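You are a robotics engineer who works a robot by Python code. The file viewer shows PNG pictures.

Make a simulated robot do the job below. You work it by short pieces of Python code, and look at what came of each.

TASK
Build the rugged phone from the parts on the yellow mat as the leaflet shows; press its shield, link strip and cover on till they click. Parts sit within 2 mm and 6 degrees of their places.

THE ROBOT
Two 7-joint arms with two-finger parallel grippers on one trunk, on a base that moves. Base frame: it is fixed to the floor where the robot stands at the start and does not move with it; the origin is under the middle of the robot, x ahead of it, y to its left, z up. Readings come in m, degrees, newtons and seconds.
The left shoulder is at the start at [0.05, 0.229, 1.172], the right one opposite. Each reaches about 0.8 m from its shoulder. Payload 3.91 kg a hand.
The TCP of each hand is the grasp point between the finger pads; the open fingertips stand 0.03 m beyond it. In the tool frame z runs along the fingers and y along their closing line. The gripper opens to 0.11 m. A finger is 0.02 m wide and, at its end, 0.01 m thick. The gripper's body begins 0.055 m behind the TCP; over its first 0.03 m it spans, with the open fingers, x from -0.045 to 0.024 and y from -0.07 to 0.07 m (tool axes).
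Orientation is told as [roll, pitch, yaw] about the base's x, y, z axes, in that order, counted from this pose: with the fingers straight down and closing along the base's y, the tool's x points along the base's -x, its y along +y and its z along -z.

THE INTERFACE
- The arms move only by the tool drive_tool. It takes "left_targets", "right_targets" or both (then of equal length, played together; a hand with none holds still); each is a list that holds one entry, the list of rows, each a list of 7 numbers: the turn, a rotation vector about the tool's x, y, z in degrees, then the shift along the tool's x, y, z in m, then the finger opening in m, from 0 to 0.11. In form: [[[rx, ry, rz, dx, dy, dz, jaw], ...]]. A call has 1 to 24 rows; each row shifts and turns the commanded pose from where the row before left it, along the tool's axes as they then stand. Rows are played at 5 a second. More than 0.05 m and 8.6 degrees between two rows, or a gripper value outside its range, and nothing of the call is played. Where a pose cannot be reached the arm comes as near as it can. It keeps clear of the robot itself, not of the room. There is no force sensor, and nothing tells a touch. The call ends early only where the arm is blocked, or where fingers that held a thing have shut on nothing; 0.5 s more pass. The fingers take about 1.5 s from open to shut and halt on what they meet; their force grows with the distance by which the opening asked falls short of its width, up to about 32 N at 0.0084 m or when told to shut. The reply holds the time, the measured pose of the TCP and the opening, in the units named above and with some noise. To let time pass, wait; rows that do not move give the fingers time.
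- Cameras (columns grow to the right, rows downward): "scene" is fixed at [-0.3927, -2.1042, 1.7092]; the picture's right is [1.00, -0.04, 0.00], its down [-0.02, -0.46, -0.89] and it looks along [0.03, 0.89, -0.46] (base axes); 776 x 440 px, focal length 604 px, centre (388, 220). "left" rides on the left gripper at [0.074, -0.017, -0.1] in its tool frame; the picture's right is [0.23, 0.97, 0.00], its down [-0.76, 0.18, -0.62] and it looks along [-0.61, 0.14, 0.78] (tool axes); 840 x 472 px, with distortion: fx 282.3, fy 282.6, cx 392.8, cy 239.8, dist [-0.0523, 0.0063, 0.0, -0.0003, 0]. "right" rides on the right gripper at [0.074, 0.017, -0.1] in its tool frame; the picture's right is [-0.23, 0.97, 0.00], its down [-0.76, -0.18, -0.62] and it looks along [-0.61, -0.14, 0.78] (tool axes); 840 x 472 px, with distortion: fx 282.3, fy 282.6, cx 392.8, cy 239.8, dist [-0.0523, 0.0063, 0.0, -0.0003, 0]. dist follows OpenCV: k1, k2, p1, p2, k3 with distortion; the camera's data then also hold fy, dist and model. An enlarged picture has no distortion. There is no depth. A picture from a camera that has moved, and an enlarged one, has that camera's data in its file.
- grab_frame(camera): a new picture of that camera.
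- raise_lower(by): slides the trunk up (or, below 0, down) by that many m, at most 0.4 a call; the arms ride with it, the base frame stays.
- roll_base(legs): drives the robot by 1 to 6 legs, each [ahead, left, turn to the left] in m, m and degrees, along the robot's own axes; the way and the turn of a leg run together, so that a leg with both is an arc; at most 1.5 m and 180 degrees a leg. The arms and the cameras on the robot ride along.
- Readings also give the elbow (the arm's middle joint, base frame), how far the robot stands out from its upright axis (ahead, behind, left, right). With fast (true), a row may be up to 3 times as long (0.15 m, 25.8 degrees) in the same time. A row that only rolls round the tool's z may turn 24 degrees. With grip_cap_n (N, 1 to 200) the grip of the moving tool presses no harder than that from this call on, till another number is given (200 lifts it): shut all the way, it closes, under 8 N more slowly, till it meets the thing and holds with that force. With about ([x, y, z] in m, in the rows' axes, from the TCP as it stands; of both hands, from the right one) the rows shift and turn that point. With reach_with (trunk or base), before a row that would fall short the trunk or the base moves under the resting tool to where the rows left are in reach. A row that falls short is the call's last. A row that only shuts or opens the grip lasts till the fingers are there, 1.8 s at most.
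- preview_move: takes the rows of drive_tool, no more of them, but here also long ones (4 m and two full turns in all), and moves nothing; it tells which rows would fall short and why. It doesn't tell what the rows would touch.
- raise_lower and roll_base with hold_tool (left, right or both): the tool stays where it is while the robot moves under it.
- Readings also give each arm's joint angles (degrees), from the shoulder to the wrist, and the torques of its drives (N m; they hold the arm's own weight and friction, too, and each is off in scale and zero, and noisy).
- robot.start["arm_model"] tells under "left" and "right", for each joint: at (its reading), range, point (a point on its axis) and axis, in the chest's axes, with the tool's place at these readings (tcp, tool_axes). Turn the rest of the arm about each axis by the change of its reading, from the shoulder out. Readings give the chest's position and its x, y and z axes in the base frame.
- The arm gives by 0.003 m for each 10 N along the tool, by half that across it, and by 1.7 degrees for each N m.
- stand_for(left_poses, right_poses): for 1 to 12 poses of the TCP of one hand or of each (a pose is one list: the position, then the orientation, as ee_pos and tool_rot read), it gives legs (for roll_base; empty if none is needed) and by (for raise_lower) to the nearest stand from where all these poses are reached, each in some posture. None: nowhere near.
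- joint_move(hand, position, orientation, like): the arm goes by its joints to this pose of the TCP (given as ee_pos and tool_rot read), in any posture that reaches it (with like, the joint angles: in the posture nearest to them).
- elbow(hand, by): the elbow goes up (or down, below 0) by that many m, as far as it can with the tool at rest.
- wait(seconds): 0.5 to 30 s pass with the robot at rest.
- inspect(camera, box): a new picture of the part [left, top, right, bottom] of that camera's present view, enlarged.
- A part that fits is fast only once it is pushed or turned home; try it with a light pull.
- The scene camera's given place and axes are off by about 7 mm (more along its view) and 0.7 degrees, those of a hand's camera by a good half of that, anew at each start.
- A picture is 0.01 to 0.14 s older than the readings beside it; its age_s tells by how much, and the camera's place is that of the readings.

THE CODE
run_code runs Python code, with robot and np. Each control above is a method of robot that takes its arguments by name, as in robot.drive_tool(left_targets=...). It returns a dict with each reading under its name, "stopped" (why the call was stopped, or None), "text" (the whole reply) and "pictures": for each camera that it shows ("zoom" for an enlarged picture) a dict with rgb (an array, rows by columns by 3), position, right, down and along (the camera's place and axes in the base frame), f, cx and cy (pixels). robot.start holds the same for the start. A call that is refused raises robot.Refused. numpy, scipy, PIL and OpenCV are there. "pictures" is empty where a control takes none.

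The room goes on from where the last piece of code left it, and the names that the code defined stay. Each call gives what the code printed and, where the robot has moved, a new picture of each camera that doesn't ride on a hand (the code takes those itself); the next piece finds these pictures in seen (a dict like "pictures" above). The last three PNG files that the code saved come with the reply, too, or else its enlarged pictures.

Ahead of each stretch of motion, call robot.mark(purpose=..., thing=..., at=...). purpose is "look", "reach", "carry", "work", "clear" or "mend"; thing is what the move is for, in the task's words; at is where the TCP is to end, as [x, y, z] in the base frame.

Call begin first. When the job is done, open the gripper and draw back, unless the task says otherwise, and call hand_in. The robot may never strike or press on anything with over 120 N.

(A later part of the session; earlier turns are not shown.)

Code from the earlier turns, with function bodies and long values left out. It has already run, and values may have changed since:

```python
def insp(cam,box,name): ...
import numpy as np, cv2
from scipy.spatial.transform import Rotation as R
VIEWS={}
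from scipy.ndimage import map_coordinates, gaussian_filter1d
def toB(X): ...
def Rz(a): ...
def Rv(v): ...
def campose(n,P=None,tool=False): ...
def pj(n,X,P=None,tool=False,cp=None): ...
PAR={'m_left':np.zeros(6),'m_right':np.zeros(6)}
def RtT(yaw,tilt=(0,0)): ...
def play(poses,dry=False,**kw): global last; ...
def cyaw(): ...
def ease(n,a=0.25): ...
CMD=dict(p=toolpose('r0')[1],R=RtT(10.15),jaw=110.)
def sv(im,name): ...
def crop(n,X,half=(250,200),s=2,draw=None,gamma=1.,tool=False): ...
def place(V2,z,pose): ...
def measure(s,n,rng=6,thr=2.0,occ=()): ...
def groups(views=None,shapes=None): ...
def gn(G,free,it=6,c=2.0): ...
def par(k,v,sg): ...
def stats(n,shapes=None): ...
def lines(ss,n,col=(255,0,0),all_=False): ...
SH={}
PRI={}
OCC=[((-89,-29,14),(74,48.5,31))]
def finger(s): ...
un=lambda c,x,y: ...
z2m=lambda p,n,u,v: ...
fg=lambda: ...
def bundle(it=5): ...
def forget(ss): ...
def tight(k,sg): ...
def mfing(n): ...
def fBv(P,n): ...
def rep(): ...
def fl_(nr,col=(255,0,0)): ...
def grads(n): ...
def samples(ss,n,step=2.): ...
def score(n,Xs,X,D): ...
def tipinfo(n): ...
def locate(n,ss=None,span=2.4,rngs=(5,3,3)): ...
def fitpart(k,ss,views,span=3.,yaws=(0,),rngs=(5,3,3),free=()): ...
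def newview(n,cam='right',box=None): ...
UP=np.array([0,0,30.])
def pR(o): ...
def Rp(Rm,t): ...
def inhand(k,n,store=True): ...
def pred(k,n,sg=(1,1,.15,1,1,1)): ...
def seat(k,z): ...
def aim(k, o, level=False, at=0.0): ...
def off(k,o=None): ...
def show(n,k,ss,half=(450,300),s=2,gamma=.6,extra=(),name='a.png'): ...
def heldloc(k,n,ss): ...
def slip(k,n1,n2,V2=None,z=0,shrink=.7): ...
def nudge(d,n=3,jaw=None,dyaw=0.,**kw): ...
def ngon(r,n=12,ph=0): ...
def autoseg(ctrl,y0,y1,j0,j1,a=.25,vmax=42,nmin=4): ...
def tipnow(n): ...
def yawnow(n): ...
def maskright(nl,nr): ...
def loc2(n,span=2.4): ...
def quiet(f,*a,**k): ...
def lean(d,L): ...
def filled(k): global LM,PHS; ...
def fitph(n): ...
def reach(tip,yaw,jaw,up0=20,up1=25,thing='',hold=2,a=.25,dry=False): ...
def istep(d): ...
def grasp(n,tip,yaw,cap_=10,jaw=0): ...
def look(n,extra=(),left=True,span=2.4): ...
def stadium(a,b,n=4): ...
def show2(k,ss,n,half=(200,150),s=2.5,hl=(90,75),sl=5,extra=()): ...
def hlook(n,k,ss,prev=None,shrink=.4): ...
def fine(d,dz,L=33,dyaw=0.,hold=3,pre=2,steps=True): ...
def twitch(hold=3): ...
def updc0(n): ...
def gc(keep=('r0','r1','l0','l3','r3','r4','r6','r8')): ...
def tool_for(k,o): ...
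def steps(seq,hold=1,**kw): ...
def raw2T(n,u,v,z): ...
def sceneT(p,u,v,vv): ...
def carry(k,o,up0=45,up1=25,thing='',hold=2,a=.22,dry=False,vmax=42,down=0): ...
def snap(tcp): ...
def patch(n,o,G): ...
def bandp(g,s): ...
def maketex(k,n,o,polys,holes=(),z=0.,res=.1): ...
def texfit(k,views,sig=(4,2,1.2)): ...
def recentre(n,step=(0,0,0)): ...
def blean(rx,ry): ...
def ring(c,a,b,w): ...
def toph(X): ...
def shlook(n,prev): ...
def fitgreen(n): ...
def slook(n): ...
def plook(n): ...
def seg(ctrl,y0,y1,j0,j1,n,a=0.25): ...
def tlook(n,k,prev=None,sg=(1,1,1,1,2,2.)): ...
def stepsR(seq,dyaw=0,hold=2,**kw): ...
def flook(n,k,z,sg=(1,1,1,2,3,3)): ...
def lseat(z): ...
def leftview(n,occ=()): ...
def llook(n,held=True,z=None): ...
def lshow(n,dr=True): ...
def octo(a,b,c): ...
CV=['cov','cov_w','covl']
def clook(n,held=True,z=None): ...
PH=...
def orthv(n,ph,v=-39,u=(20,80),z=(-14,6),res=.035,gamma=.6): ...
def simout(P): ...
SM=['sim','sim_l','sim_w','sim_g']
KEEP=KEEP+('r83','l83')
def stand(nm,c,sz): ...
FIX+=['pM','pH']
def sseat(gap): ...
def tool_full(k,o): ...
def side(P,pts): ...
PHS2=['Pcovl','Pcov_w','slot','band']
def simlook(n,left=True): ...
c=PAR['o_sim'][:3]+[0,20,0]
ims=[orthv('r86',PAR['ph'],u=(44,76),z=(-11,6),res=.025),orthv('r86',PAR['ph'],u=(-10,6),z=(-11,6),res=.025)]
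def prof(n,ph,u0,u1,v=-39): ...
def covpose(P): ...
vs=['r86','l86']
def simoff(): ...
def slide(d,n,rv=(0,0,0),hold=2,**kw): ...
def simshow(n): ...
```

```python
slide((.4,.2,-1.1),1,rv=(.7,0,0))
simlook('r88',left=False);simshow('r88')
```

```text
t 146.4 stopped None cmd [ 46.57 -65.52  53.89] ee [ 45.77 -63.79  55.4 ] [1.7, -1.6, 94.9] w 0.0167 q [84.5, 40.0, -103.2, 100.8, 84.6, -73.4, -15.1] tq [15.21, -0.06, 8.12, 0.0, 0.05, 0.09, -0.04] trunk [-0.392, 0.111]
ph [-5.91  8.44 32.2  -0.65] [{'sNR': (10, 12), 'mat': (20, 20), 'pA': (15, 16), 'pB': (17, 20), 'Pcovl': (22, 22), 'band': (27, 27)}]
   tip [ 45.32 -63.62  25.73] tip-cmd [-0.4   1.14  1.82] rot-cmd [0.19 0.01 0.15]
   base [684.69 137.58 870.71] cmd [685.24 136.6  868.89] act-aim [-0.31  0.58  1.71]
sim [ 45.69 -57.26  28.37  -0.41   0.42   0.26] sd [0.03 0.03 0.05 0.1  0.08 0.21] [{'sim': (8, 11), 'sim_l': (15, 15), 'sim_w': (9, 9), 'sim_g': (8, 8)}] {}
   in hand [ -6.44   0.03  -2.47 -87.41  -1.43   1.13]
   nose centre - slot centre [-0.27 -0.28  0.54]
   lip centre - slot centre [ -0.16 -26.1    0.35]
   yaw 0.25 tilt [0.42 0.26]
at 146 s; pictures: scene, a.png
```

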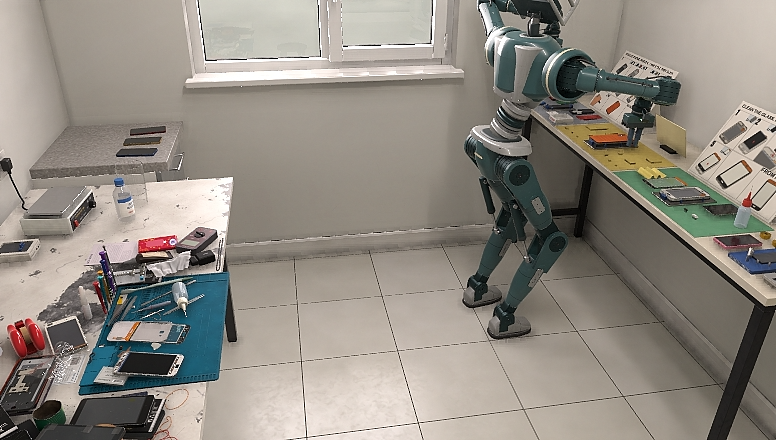

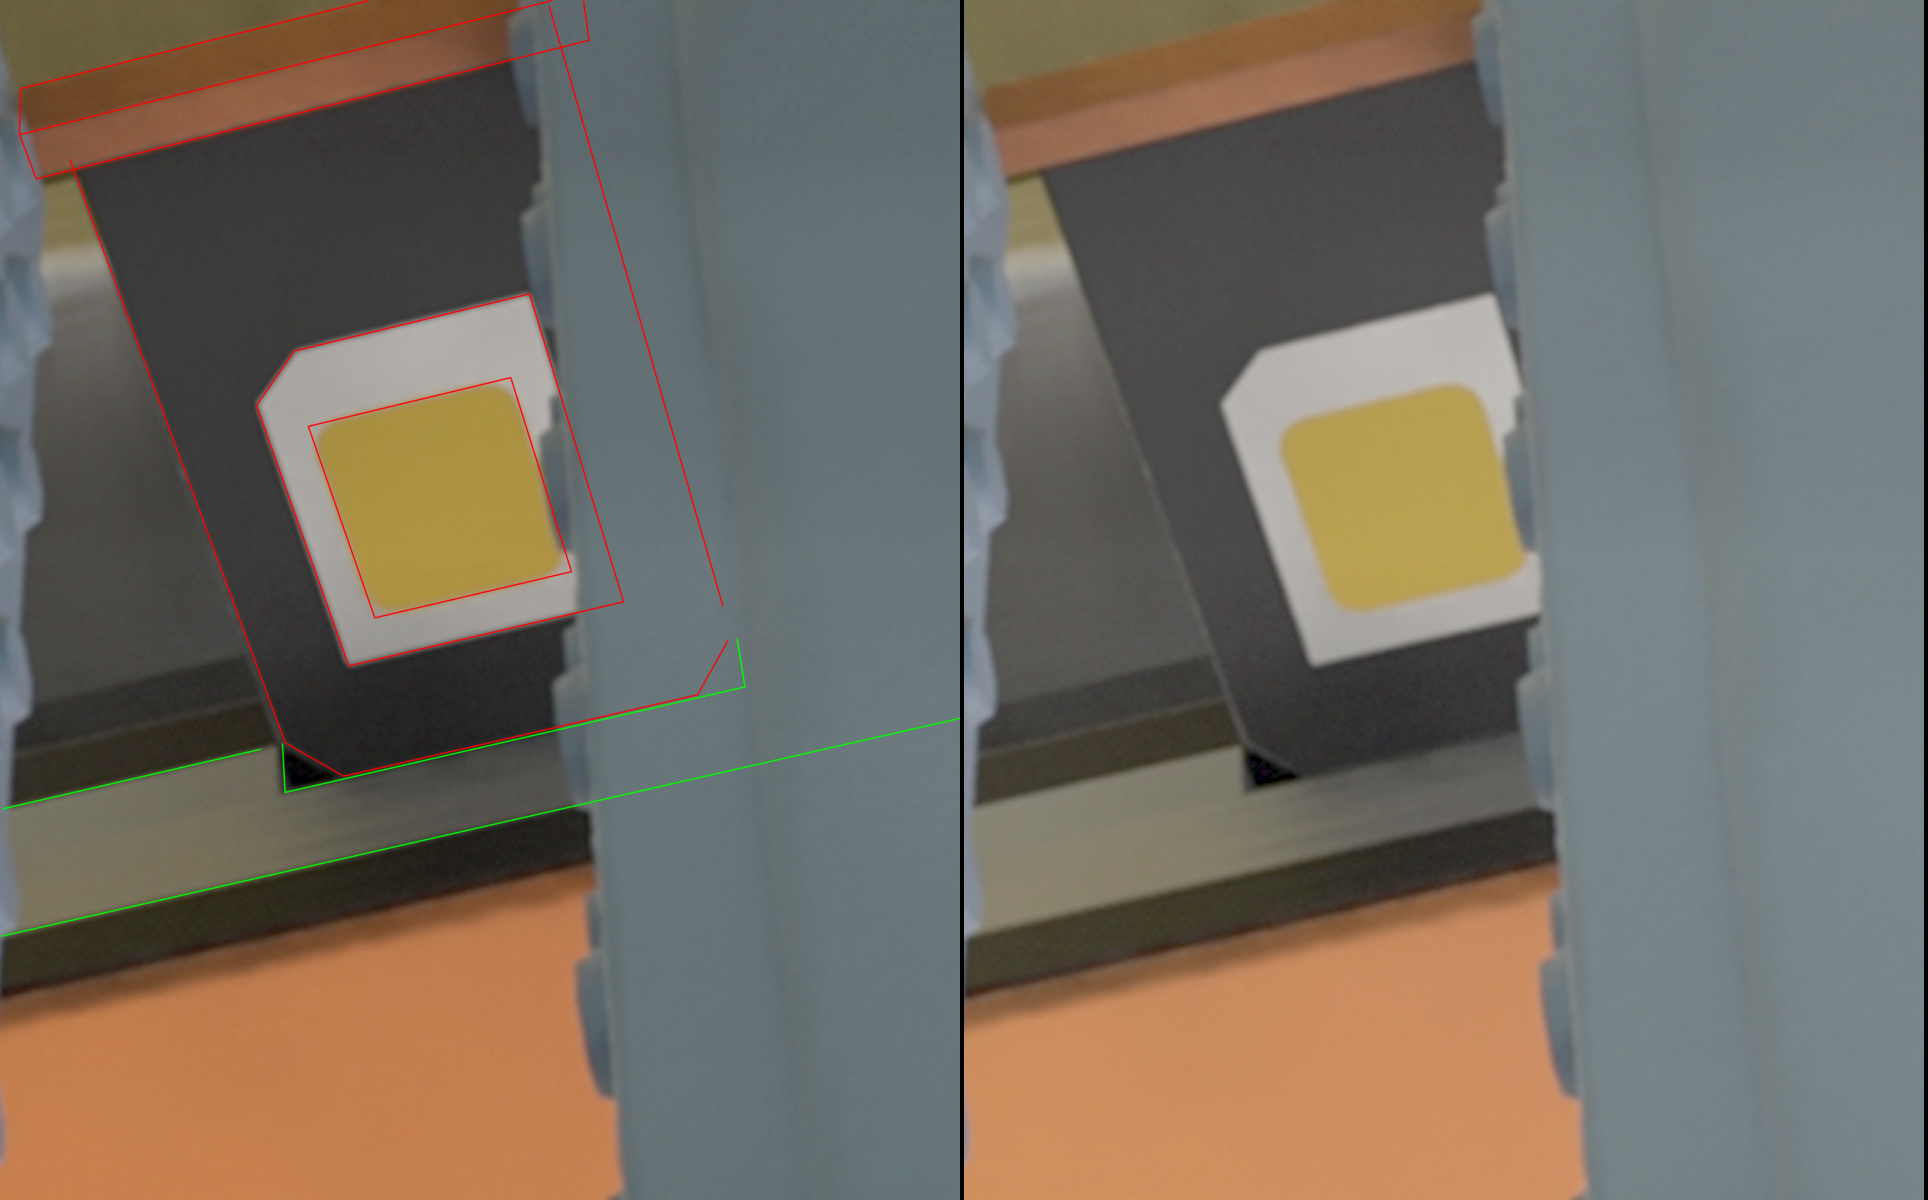

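```python
slide((.2,.9,-.85),1)
simlook('r89',left=False);simshow('r89')
```

```text
t 147.1 stopped None cmd [ 46.78 -64.62  53.04] ee [ 46.29 -64.37  53.9 ] [1.8, -1.4, 94.9] w 0.0167 q [84.3, 40.0, -103.2, 100.7, 84.4, -73.2, -15.1] tq [15.55, -0.91, 7.75, -0.24, 0.06, 0.01, 0.02] trunk [-0.392, 0.111]
ph [-5.9   8.43 32.2  -0.66] [{'sNR': (10, 12), 'mat': (20, 20), 'pA': (15, 16), 'pB': (17, 20), 'Pcovl': (20, 20), 'slot': (1, 2), 'band': (27, 27)}]
   tip [ 45.25 -63.66  24.23] tip-cmd [-0.68  0.21  1.17] rot-cmd [0.19 0.02 0.15]
   base [684.64 137.54 869.2 ] cmd [685.32 137.52 868.04] act-aim [-0.36 -0.46  1.2 ]
sim [ 45.64 -57.3   26.87  -0.37   0.41   0.37] sd [0.03 0.03 0.05 0.1  0.08 0.21] [{'sim': (9, 11), 'sim_l': (15, 15), 'sim_w': (9, 9), 'sim_g': (8, 8)}] {}
   in hand [ -6.44   0.02  -2.47 -87.37  -1.34   1.14]
   nose centre - slot centre [-0.34 -0.3  -0.97]
   lip centre - slot centre [ -0.21 -26.13  -1.15]
   yaw 0.29 tilt [0.41 0.37]
at 147 s; pictures: scene, a.png
```

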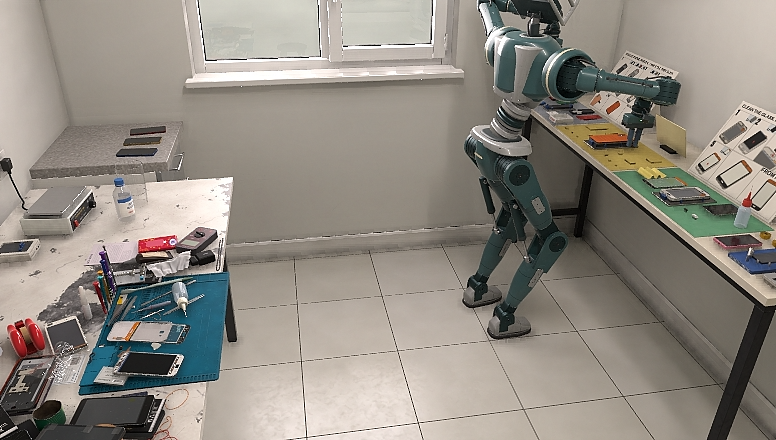

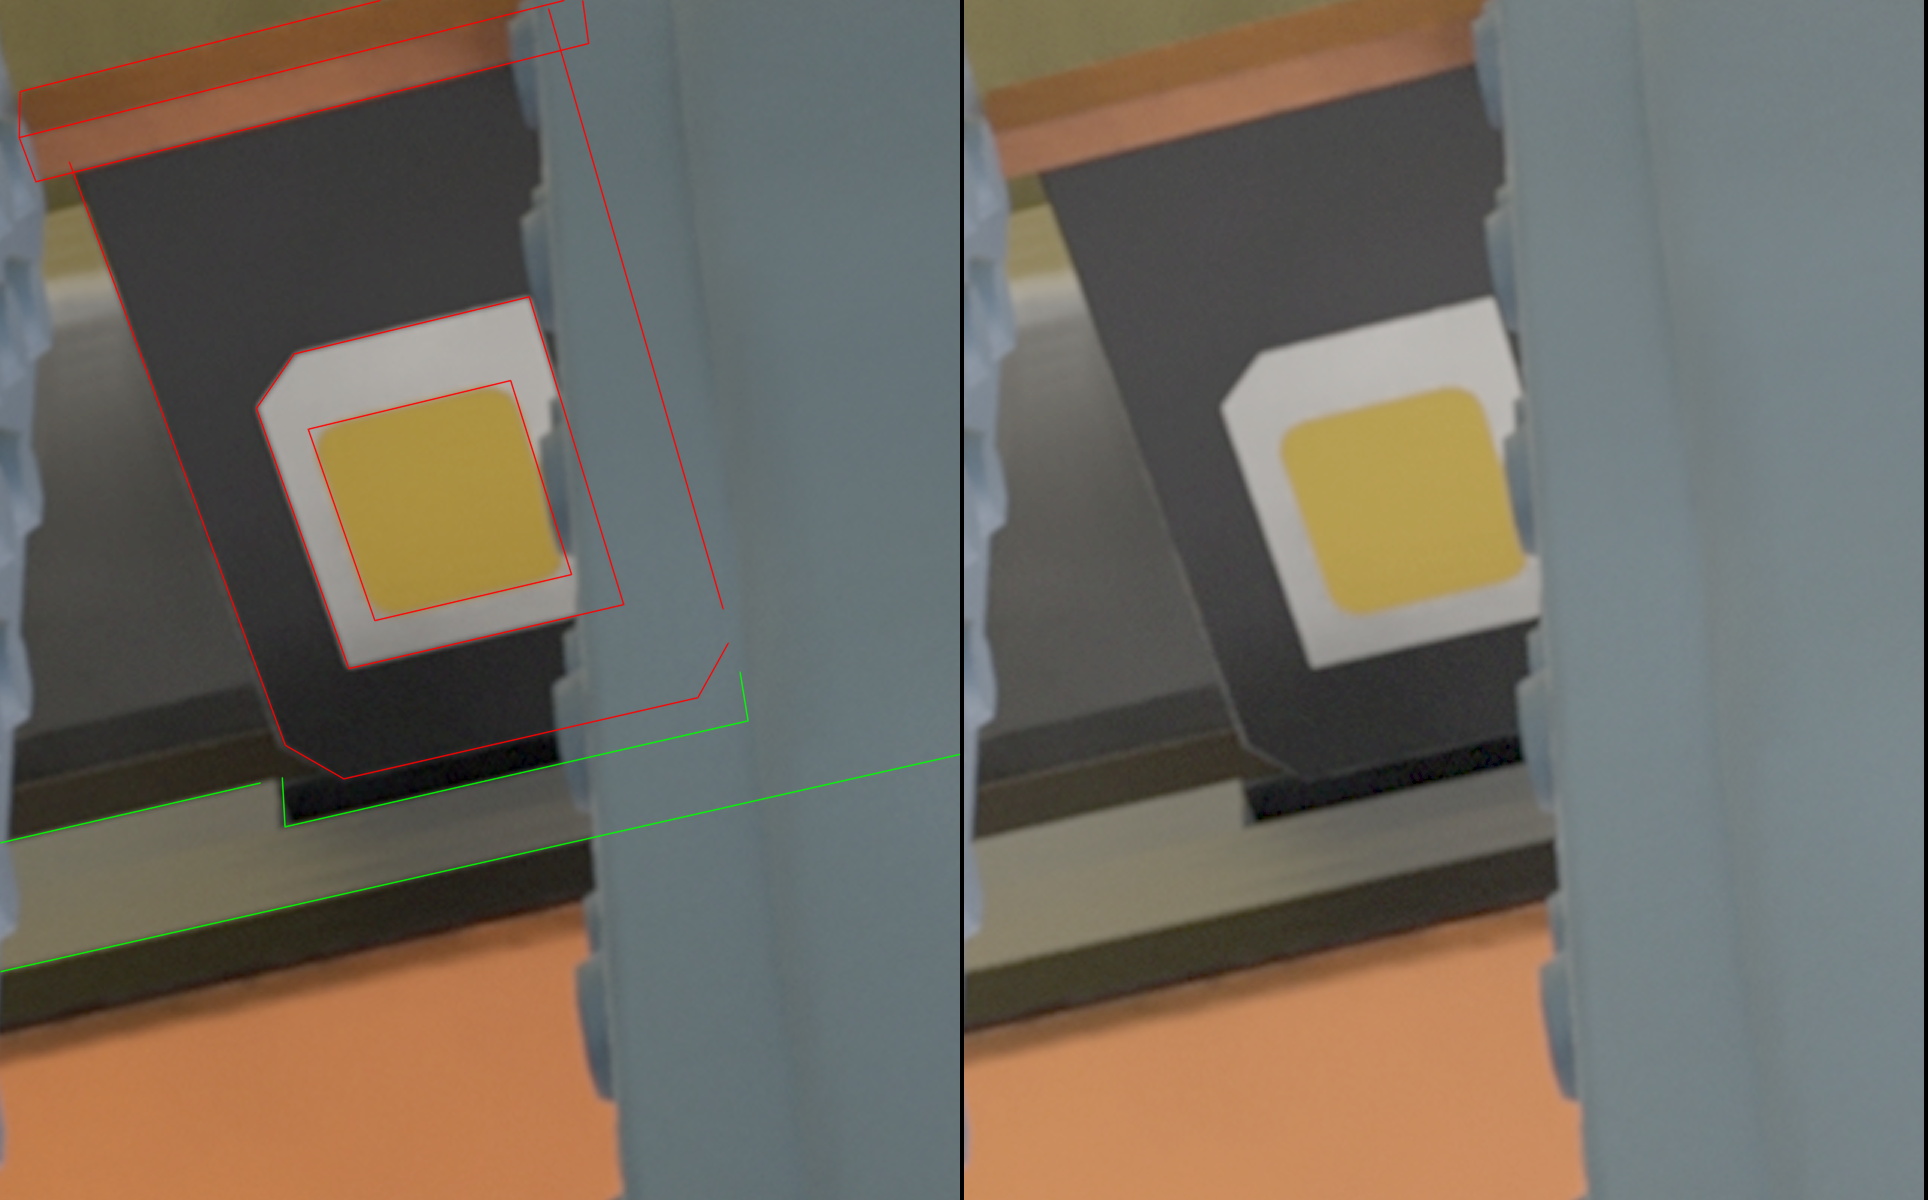

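```python
slide((.3,-.1,1.15),1)
simlook('r90',left=False);simshow('r90')
```

```text
t 147.8 stopped None cmd [ 47.08 -64.72  54.19] ee [ 45.95 -63.92  55.3 ] [1.8, -1.4, 94.9] w 0.0167 q [84.4, 40.0, -103.2, 100.7, 84.5, -73.4, -15.1] tq [15.99, 0.24, 7.85, -0.08, 0.07, 0.0, -0.02] trunk [-0.392, 0.111]
ph [-5.9   8.43 32.2  -0.66] [{'sNR': (10, 12), 'mat': (20, 20), 'pA': (15, 16), 'pB': (18, 20), 'Pcovl': (22, 22), 'band': (26, 26)}]
   tip [ 45.22 -63.54  25.26] tip-cmd [-1.01  0.43  1.06] rot-cmd [0.19 0.02 0.17]
   base [684.59 137.66 870.24] cmd [685.63 137.46 869.19] act-aim [-1.41 -0.34  1.24]
sim [ 45.61 -57.18  27.9   -0.36   0.41   0.37] sd [0.03 0.03 0.05 0.1  0.08 0.21] [{'sim': (10, 11), 'sim_l': (15, 15), 'sim_w': (9, 9), 'sim_g': (8, 8)}] {}
   in hand [ -6.44   0.02  -2.46 -87.38  -1.33   1.14]
   nose centre - slot centre [-0.39 -0.18  0.06]
   lip centre - slot centre [ -0.25 -26.01  -0.12]
   yaw 0.29 tilt [0.41 0.37]
at 148 s; pictures: scene, a.png
```

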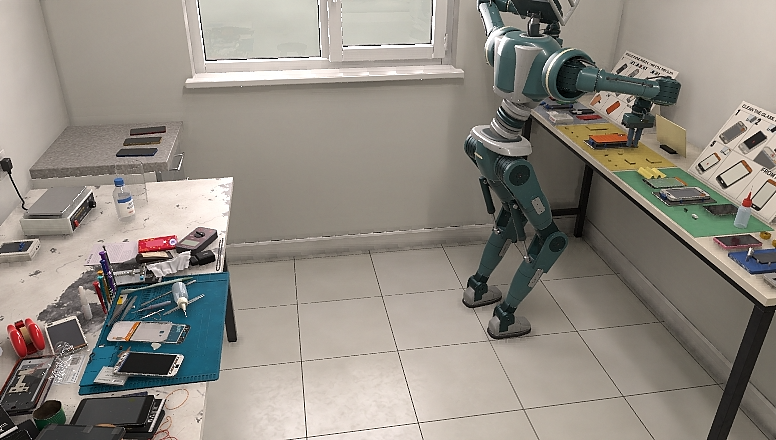

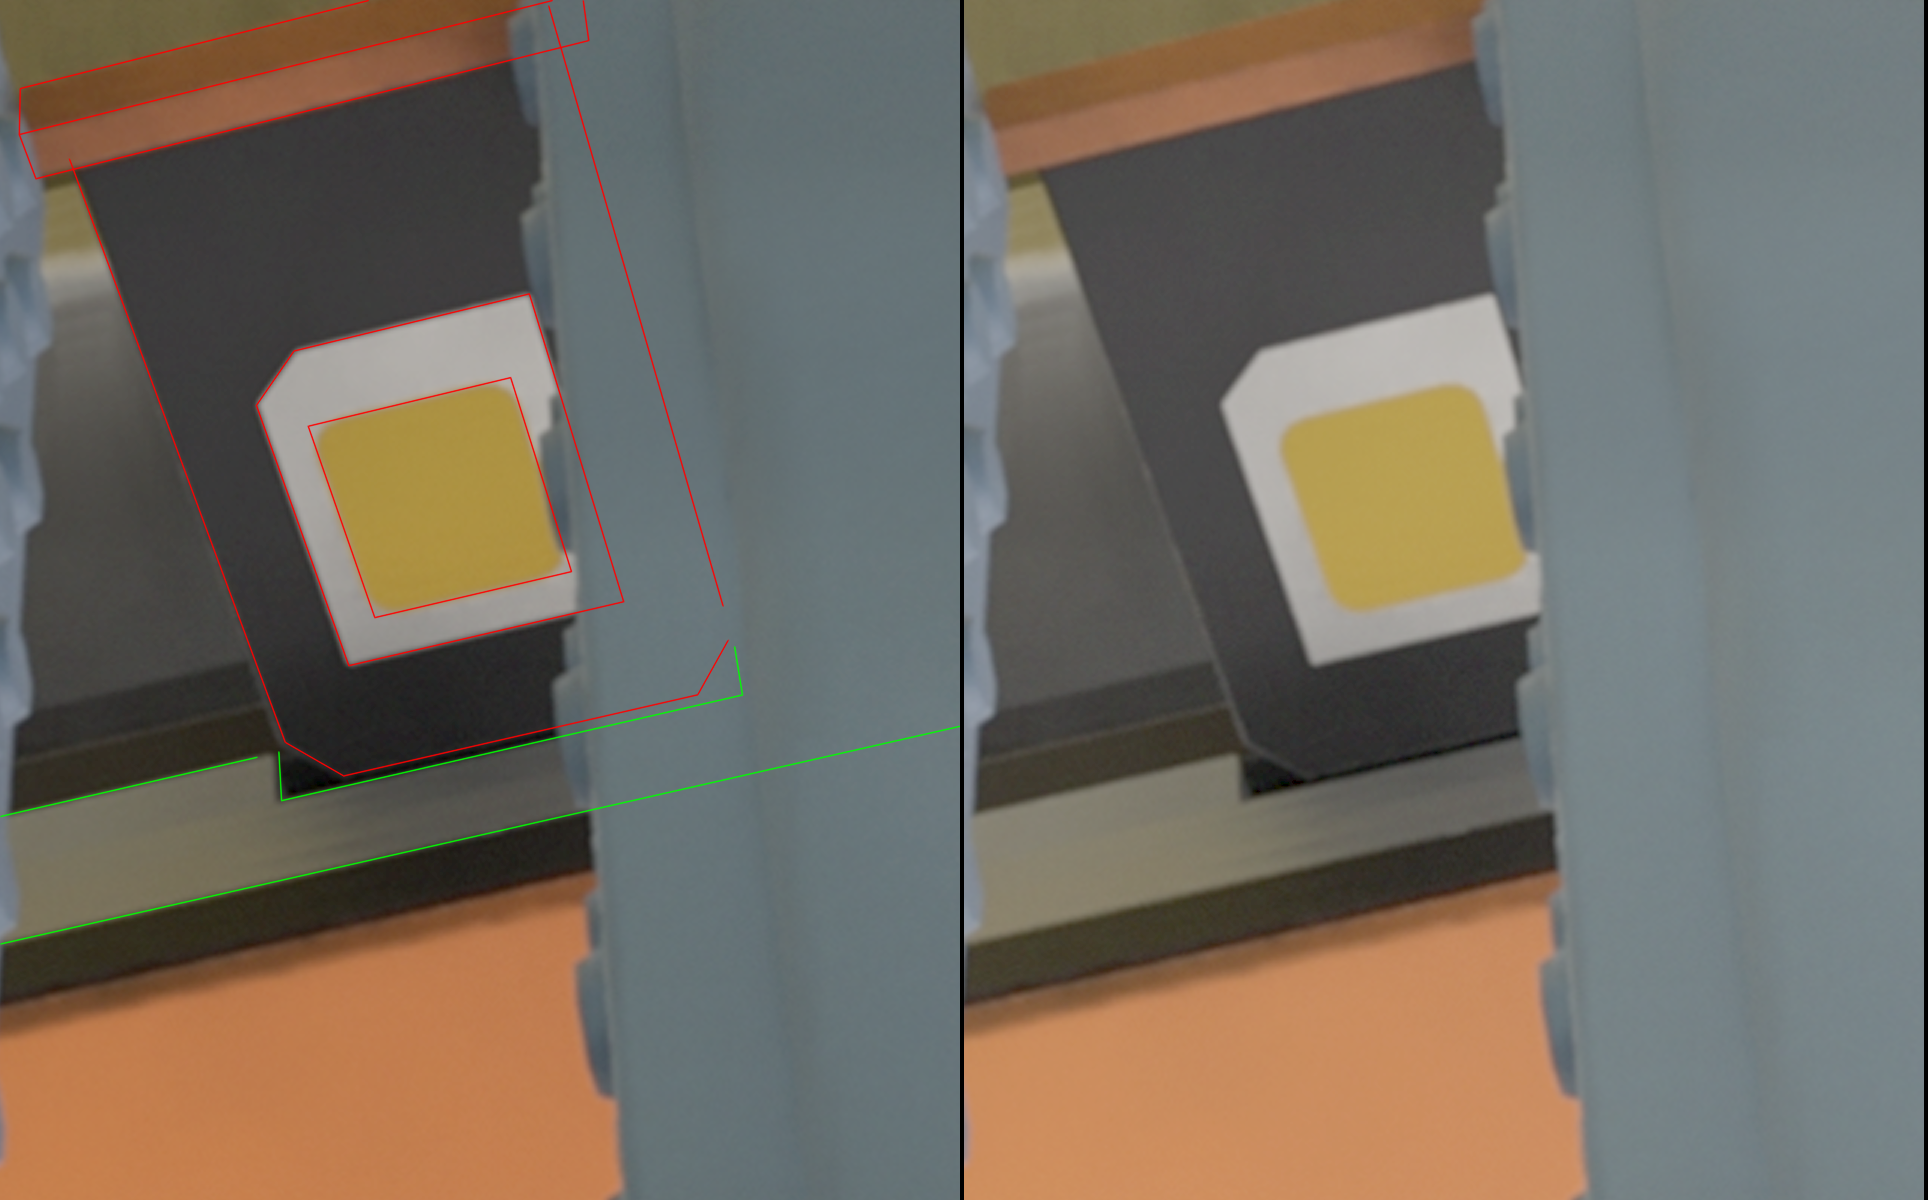

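```python
slide((-.3,4,0),3,hold=1)
# hide the part of the tray that is inside the phone
OCC0=list(OCC);print(OCC0)
def simfit(n,sg=(.3,.5,.15,1,.7,.5),span=0):
    global OCC
    PRI['o_sim']=(PAR['o_sim'].copy(),np.array(sg,float));v=place(np.array([[52.5,-39]]),0,PAR['ph'])[0][1]
    OCC=OCC0+[((20,v-.4,28.2),(75,40,36))];fitpart('sim',SM,[n],span=span,rngs=(5,3,3));OCC=OCC0;simoff()
def phlook(n):
    newview(n);quiet(locate,n,FIX+['Pcovl','band']);PRI['ph']=(PAR['ph'].copy(),np.array([.3,.3,1e-4,.1]))
    for rng in(6,3):
        for s in FIX+['Pcovl','Pcov_w','band']: measure(s,n,rng)
        gn(groups([n],FIX+['Pcovl','Pcov_w','band']),['ph','v_'+n],c=max(2,rng/1.5))
    print('ph',PAR['ph'],stats(n,FIX+PHS2));tipinfo(n)
phlook('r91');pred('sim','r91');simfit('r91');inhand('sim','r91');simshow('r91')
```

```text
t 148.9 stopped None cmd [ 46.83 -60.72  54.19] ee [ 46.3  -60.73  53.8 ] [1.8, -1.4, 94.9] w 0.0163 q [84.2, 39.3, -103.0, 100.2, 84.5, -73.4, -14.9] tq [14.91, -0.74, 7.48, -0.3, 0.01, 0.16, -0.02] trunk [-0.392, 0.111]
[((-89, -29, 14), (74, 48.5, 31))]
ph [-5.91  8.43 32.2  -0.65] {'sNR': (10, 12), 'mat': (20, 20), 'pA': (16, 16), 'pB': (16, 20), 'Pcovl': (22, 22), 'band': (26, 26)}
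   tip [ 46.01 -59.86  24.93] tip-cmd [0.03 0.11 0.72] rot-cmd [0.21 0.02 0.14]
sim [ 46.36 -53.55  27.62  -0.48   0.66   0.32] sd [0.04 0.09 0.14 0.11 0.12 0.27] [{'sim': (8, 8), 'sim_l': (15, 15), 'sim_w': (9, 9), 'sim_g': (6, 6)}] {}
   nose centre - slot centre [ 0.39  3.46 -0.1 ]
   lip centre - slot centre [  0.47 -22.36  -0.4 ]
   yaw 0.18 tilt [0.66 0.32]
   in hand [ -6.4    0.06  -2.52 -87.47  -1.37   0.91]
at 149 s; pictures: scene, a.png
```

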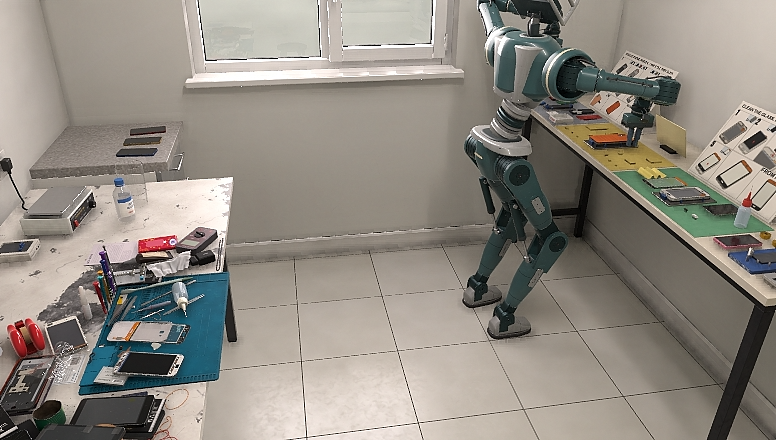

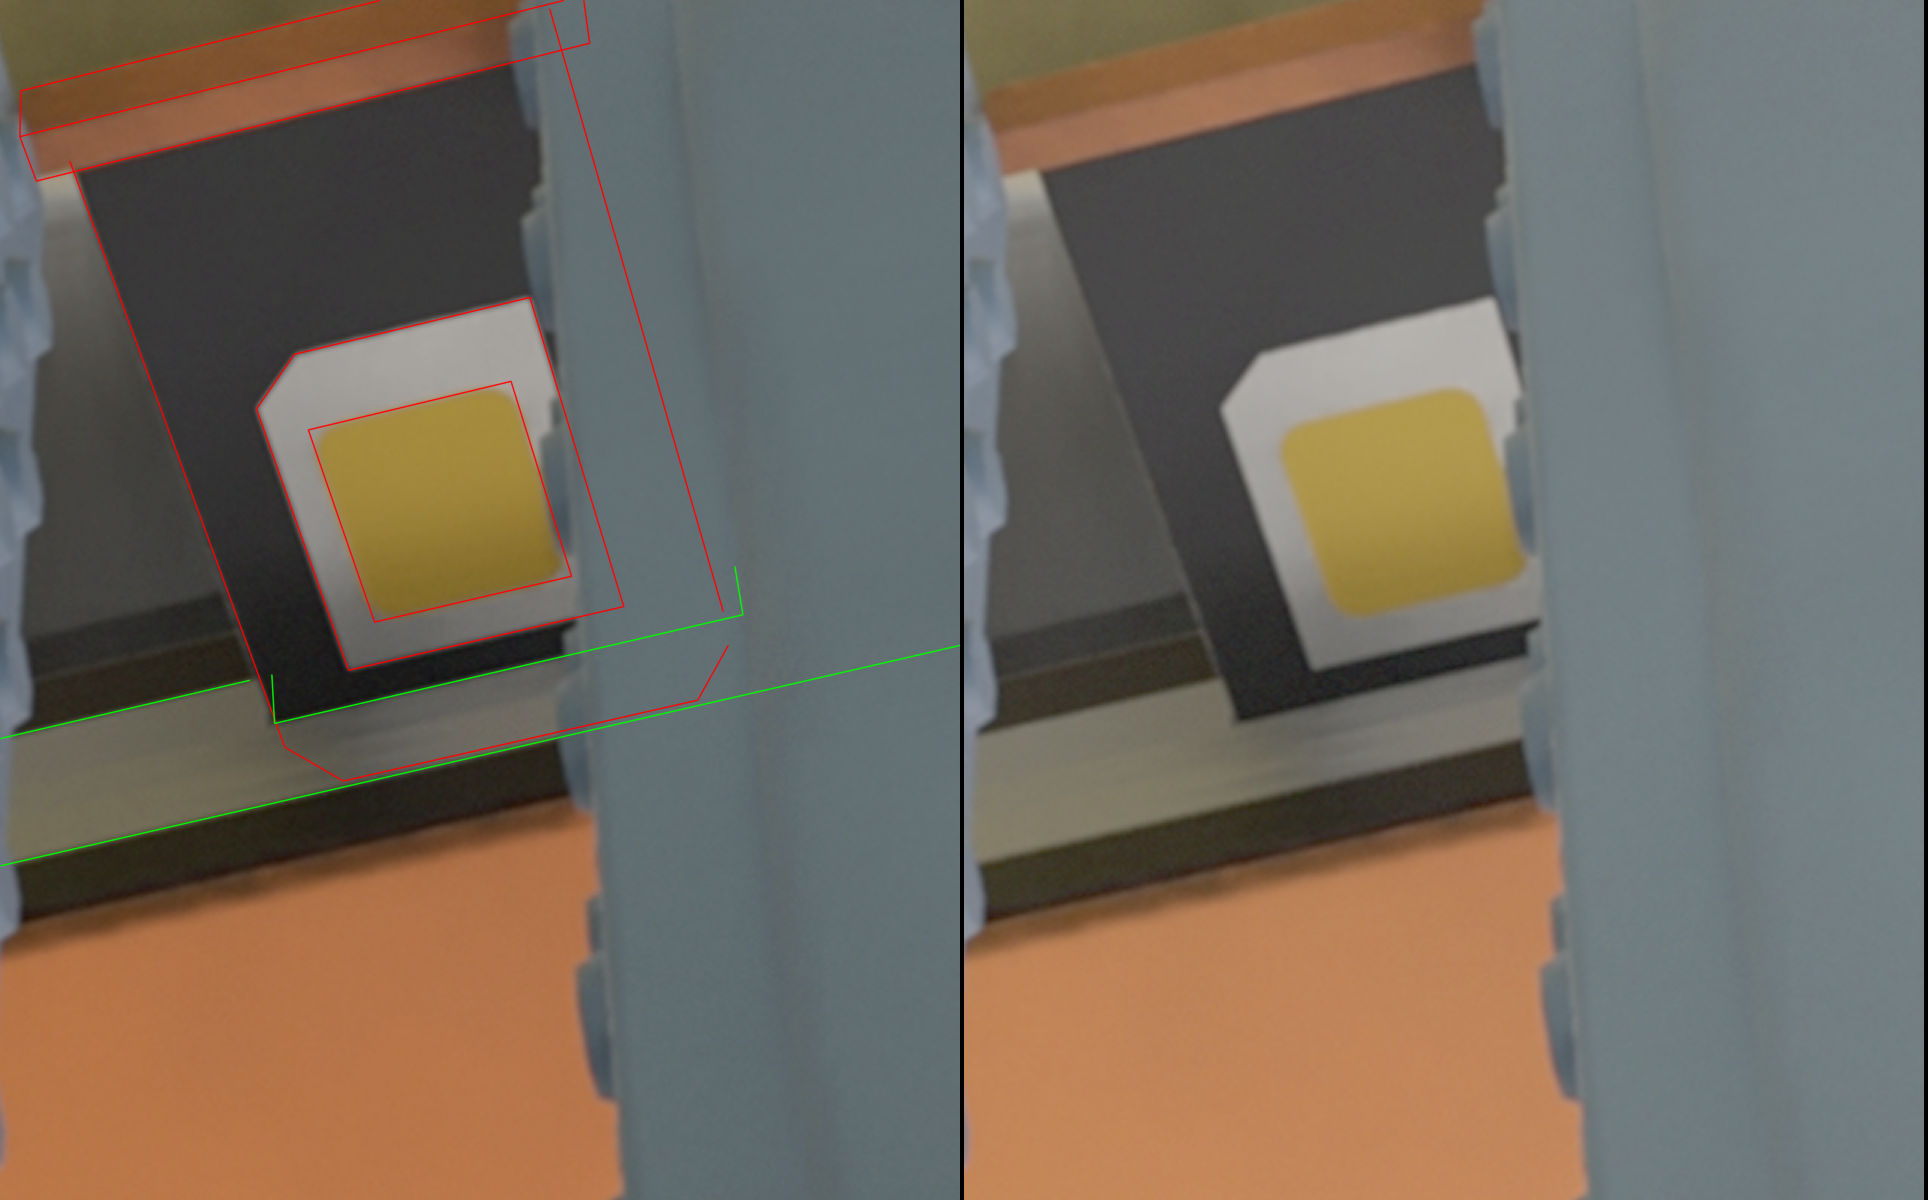

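```python
slide((-.25,15.6,.1),8,hold=1)
phlook('r92');pred('sim','r92');simfit('r92')
def simshow(n,c=None): 
    c=PAR['o_sim'][:3]+[0,3,0];sv([crop(n,c,(160,160),3,gamma=.6,draw=lines(['sim_l'],n)+lines(PHS2,n,(0,255,0))),crop(n,c,(160,160),3,gamma=.5)],'a.png')
simshow('r92')
```

```text
t 150.7 stopped None cmd [ 46.75 -45.12  54.29] ee [ 44.56 -44.33  55.6 ] [1.8, -1.4, 95.0] w 0.0165 q [84.0, 36.6, -102.6, 98.9, 84.6, -73.9, -13.6] tq [15.77, -1.21, 8.38, -0.2, 0.11, 0.36, -0.03] trunk [-0.392, 0.111]
ph [-6.25  8.74 32.2  -0.37] {'sNR': (10, 12), 'sFR': (4, 4), 'mat': (20, 20), 'pA': (13, 16), 'pB': (7, 7), 'Pcovl': (31, 33), 'band': (25, 25)}
   tip [ 45.63 -44.27  25.1 ] tip-cmd [-0.27  0.1   0.79] rot-cmd [0.09 0.03 0.15]
sim [ 46.01 -37.99  27.79  -0.5    0.01   0.37] sd [0.05 0.09 0.15 0.33 0.51 0.46] [{'sim': (2, 2), 'sim_l': (14, 15)}] {}
   nose centre - slot centre [ 0.12 18.44 -0.23]
   lip centre - slot centre [ 0.06 -7.39 -0.23]
   yaw -0.13 tilt [0.01 0.37]
at 151 s; pictures: scene, a.png
```

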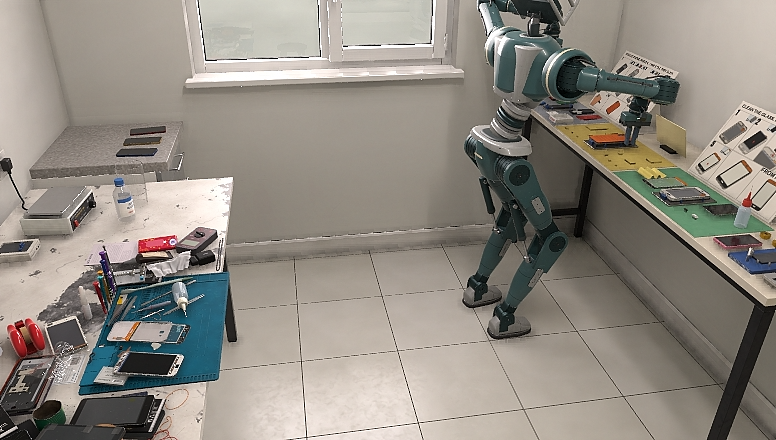

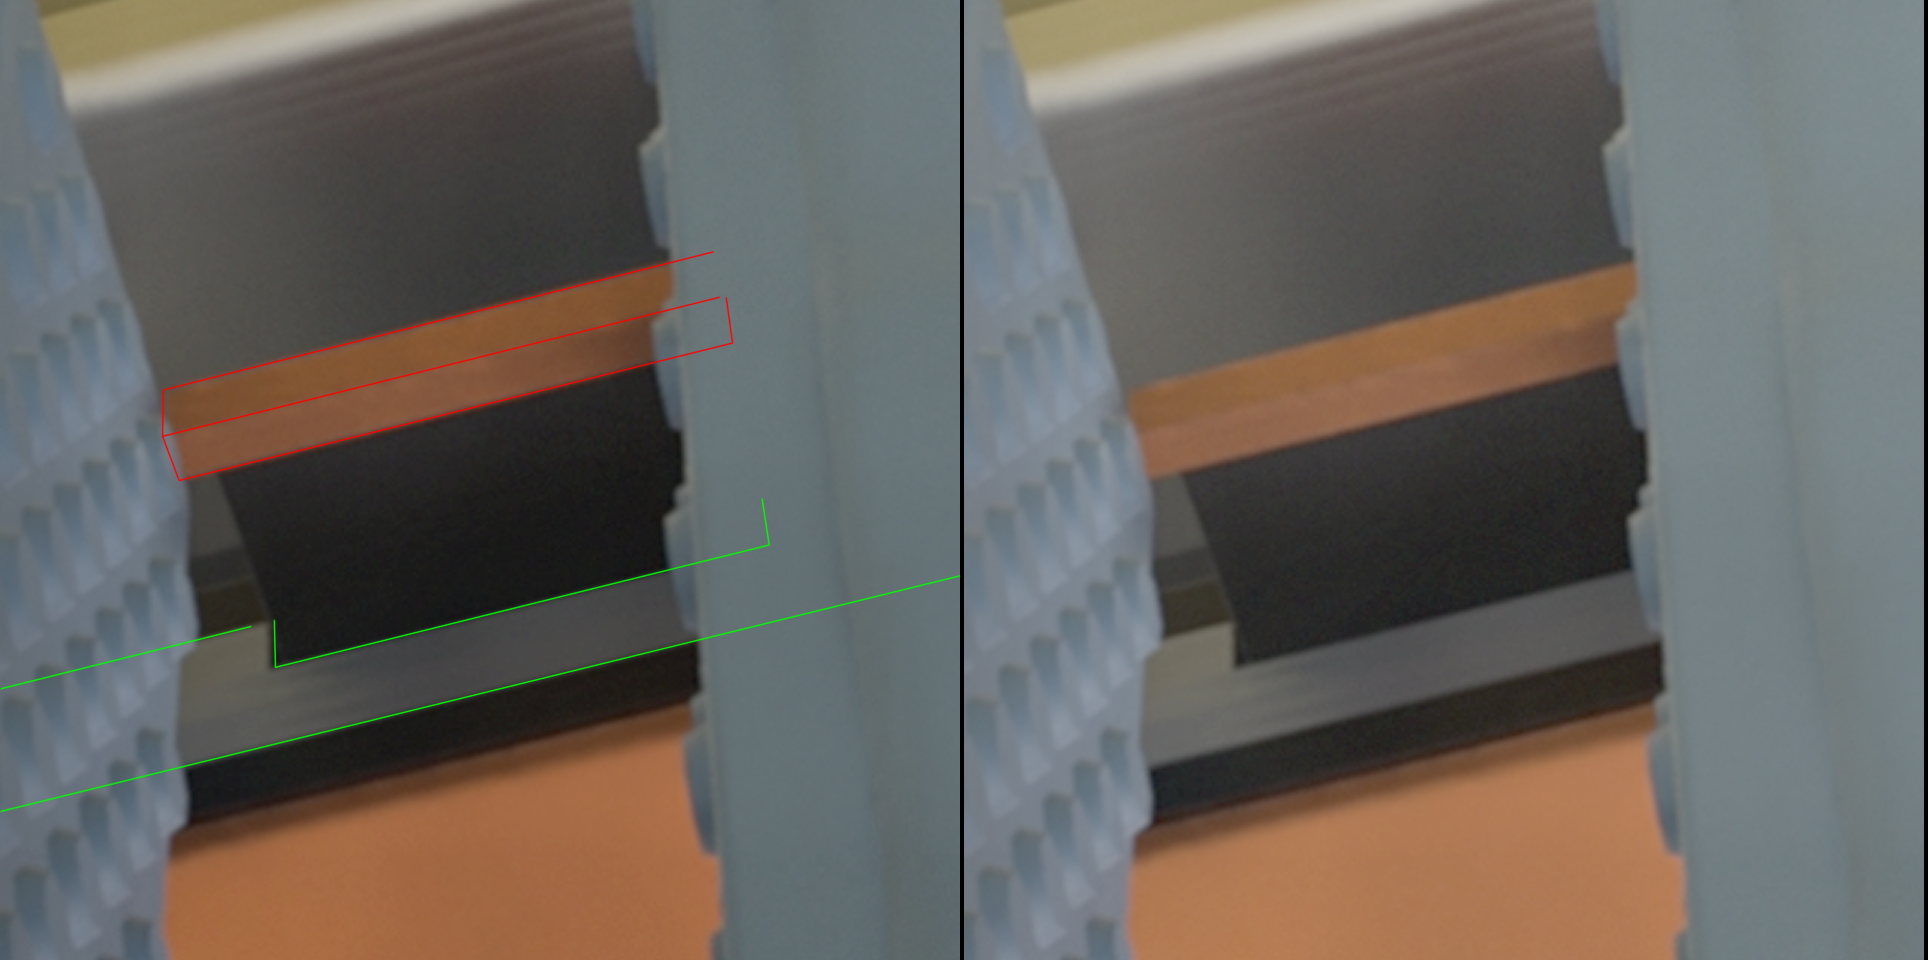

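```python
Rm0=CMD['R'];t0=CMD['p']+30*Rm0[:,2];Rm=RtT(89.6);rv=np.degrees(R.from_matrix(Rm@Rm0.T).as_rotvec())
tb=np.array([46.7,-52.6,23.0]);te=np.array([46.8,-41.2,23.0])
robot.mark(purpose='work',thing='SIM tray',at=list(toB(te+UP)))
def at(t,Rm,j): return (t-30*Rm[:,2],Rm,j)
ps=[at(t0,Rm0,23)]+[at(t0+(tb-t0)*s,Rv(rv*s)@Rm0,23) for s in(.3,.75,1)]+[at(tb,Rm,23),at(tb,Rm,0)]+[at(tb+(te-tb)*s,Rm,0) for s in(.15,.37,.58,.76,.9,1,1)]
play(ps)
phlook('r93');print('finger face - phone side',toph(tipnow('r93'))[1]+9.73+39)
newview('l93','left');PAR['v_l93']=PAR['v_l86'].copy()
c=place(np.array([[52.5,-40]]),-5,PAR['ph'])[0];sv([crop('r93',c,(260,200),2.5,gamma=.5)],'a.png')
insp('scene',[608,132,632,148],'b.png')
```

```text
t 155.2 stopped None cmd [ 46.8 -41.2  53. ] ee [ 46.72 -41.91  53.7 ] [0.1, -0.1, 97.6] w 0.0001 q [84.9, 35.5, -104.2, 99.4, 82.9, -73.7, -14.0] tq [15.69, -0.91, 7.85, -0.34, 0.04, 0.08, -0.05] trunk [-0.392, 0.111]
ph [-6.27  8.75 32.2  -0.36] {'sNR': (10, 12), 'sFR': (12, 12), 'mat': (19, 19), 'pA': (12, 16), 'pB': (9, 9), 'Pcovl': (20, 22), 'band': (26, 26)}
   tip [ 46.02 -42.23  23.82] tip-cmd [-0.78 -1.03  0.82] rot-cmd [0.16 0.06 0.03]
finger face - phone side -1.9158643945476115
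at 155 s; pictures: scene, a.png, b.png
```

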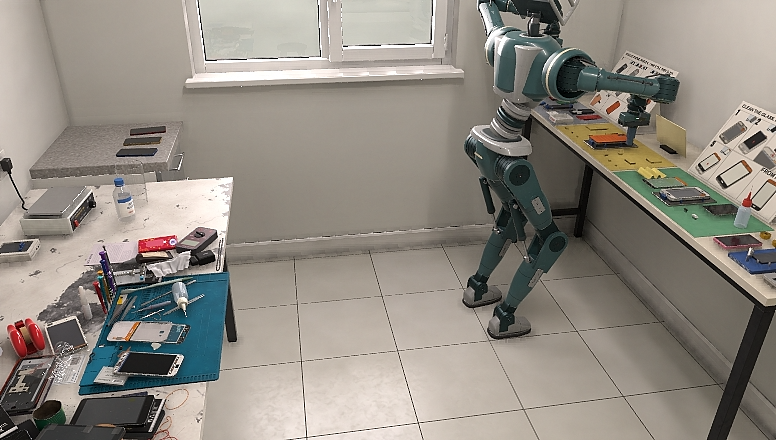

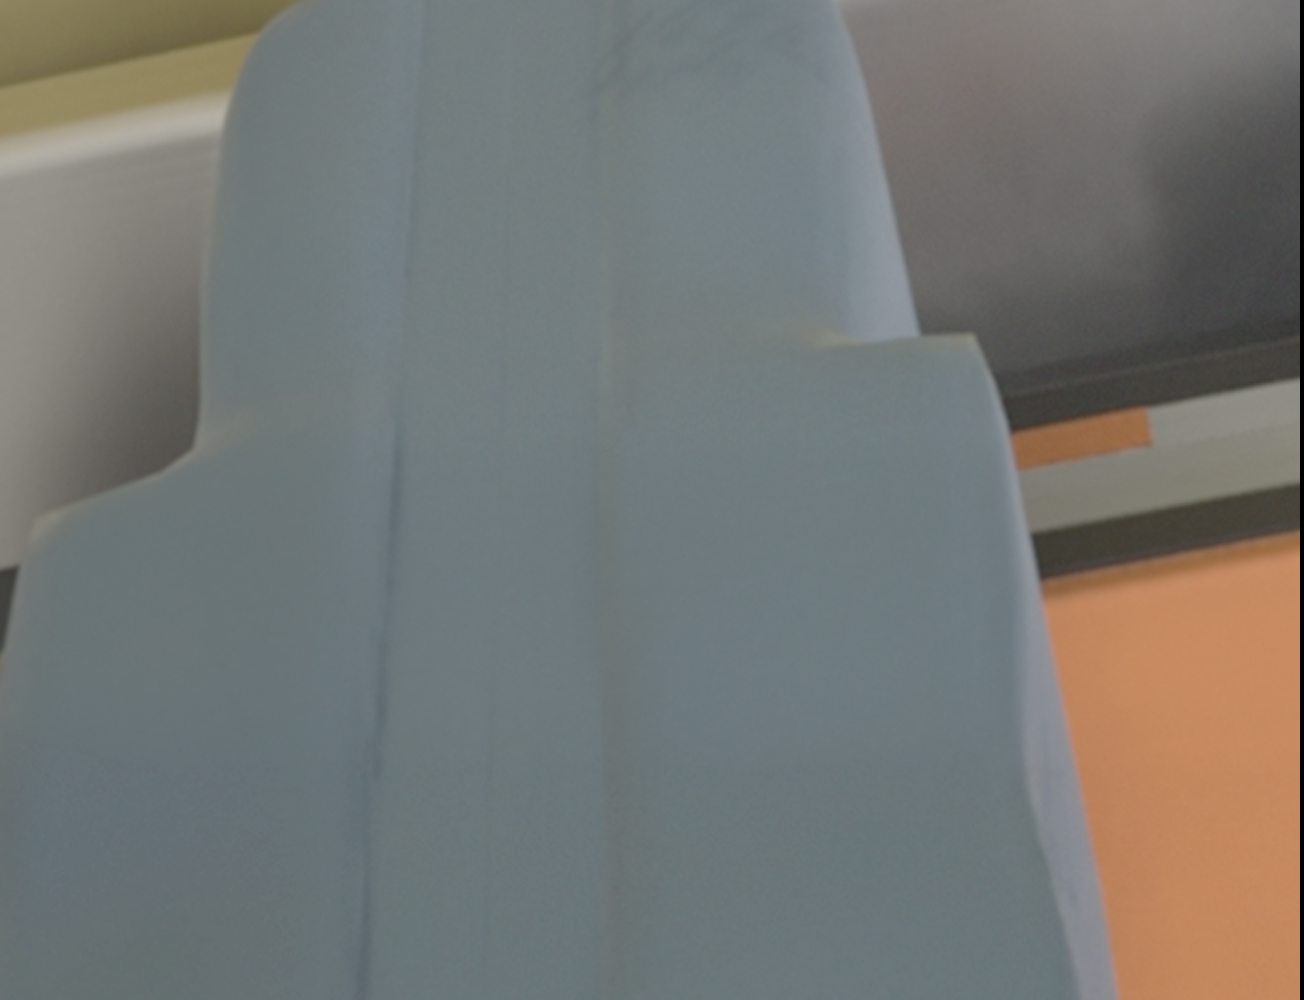

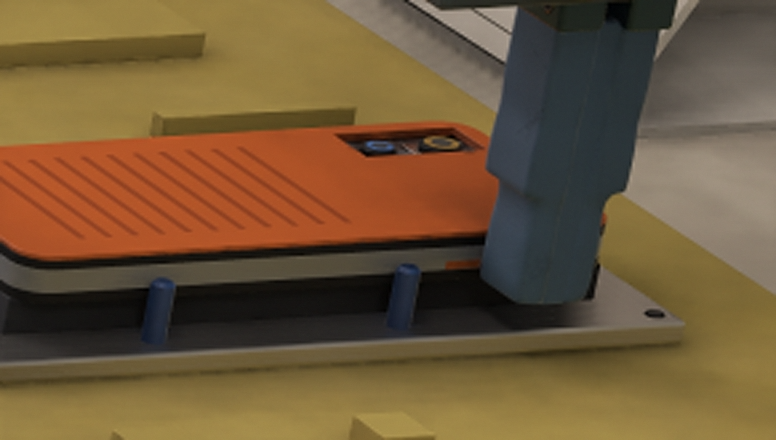

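```python
slide((0,1.4,0),1,hold=2)
phlook('r94');print('finger face - phone side',toph(tipnow('r94'))[1]+9.73+39)
sv([crop('r94',c,(260,200),1.5,gamma=.5)],'a.png')
```

```text
t 155.9 stopped None cmd [ 46.81 -39.8   53.  ] ee [ 47.09 -41.46  53.7 ] [0.1, 0.2, 97.5] w 0.0001 q [84.9, 35.2, -104.1, 99.2, 83.0, -74.0, -13.9] tq [16.34, -2.76, 8.63, 0.05, 0.17, 0.77, 0.01] trunk [-0.392, 0.111]
ph [-6.11  8.63 32.2  -0.1 ] {'sNR': (10, 12), 'sFR': (12, 12), 'mat': (19, 19), 'pA': (12, 13), 'pB': (8, 8), 'Pcovl': (20, 22), 'band': (26, 26)}
   tip [ 46.4  -41.89  23.79] tip-cmd [-0.41 -2.09  0.79] rot-cmd [-0.04  0.09 -0.02]
finger face - phone side -1.7017800651206443
at 156 s; pictures: scene, a.png
```

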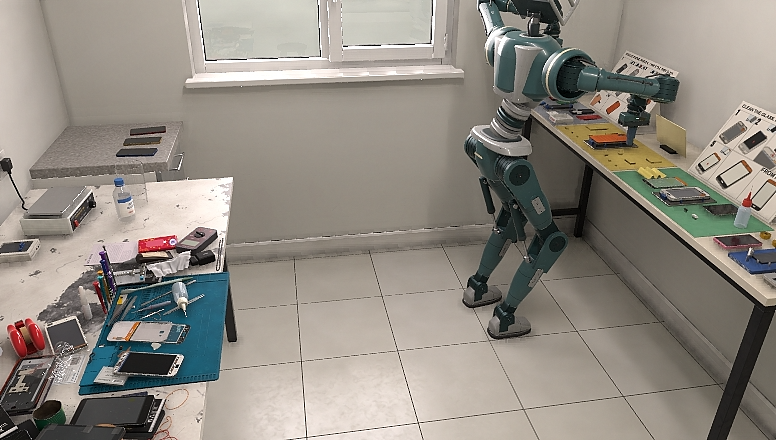

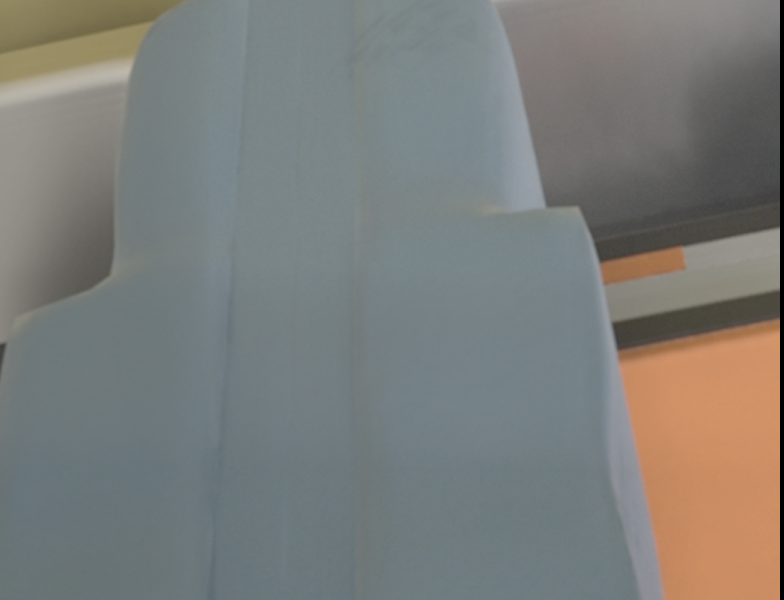

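```python
p0=CMD['p'].copy();tg=p0+[0,-28,30];robot.mark(purpose='clear',thing='SIM tray',at=list(toB(tg)))
play(seg([p0,p0+[0,-18,0],p0+[0,-26,8],tg],cyaw(),cyaw(),0,0,7,.3)[:2]+[(p,r_,j) for (p,r_,_),j in zip(seg([p0,p0+[0,-18,0],p0+[0,-26,8],tg],cyaw(),cyaw(),0,0,7,.3)[2:],(14,28,42,56,70))])
KEEP=KEEP+('r86','l86');gc(KEEP)
phlook('r95');PAR['o_sim']=sseat(-25.83)-[0,0,.35,0,0,0];PRI['o_sim']=(PAR['o_sim'].copy(),np.array([.4,1,.15,1,.3,.3]));OCC=[];fitpart('sim',['sim_l'],['r95'],span=.6,rngs=(5,3,3));OCC=OCC0;simoff()
c=place(np.array([[45,-30]]),-2,PAR['ph'])[0];sv([crop('r95',c,(330,220),2.8,gamma=.6)],'a.png')
insp('scene',[585,126,645,160],'b.png');insp('scene',[585,55,685,135],'c.png');
```

```text
t 157.6 stopped None cmd [ 46.81 -67.8   83.  ] ee [ 45.45 -68.19  83.4 ] [-0.1, -0.3, 97.7] w 0.0701 q [87.7, 41.1, -102.5, 103.6, 84.9, -76.6, -16.1] tq [16.01, 0.0, 7.95, -0.15, 0.08, -0.12, -0.03] trunk [-0.392, 0.111]
ph [-6.02  8.63 32.2  -0.06] {'sNR': (12, 12), 'sFR': (12, 12), 'mat': (23, 23), 'pA': (16, 16), 'pB': (20, 20), 'Pcovl': (13, 13), 'band': (25, 25)}
   tip [ 46.43 -68.4   53.7 ] tip-cmd [-0.38 -0.6   0.7 ] rot-cmd [ 0.28 -0.03  0.07]
sim [ 46.53 -30.25  27.79   0.05  -0.08  -0.02] sd [0.03 0.1  0.14 0.28 0.29 0.29] [{'sim_l': (16, 21)}] {}
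   nose centre - slot centre [ 0.04 26.   -0.27]
   lip centre - slot centre [ 0.09  0.17 -0.23]
   yaw 0.1 tilt [-0.08 -0.02]
at 158 s; pictures: scene, a.png, b.png, c.png
```

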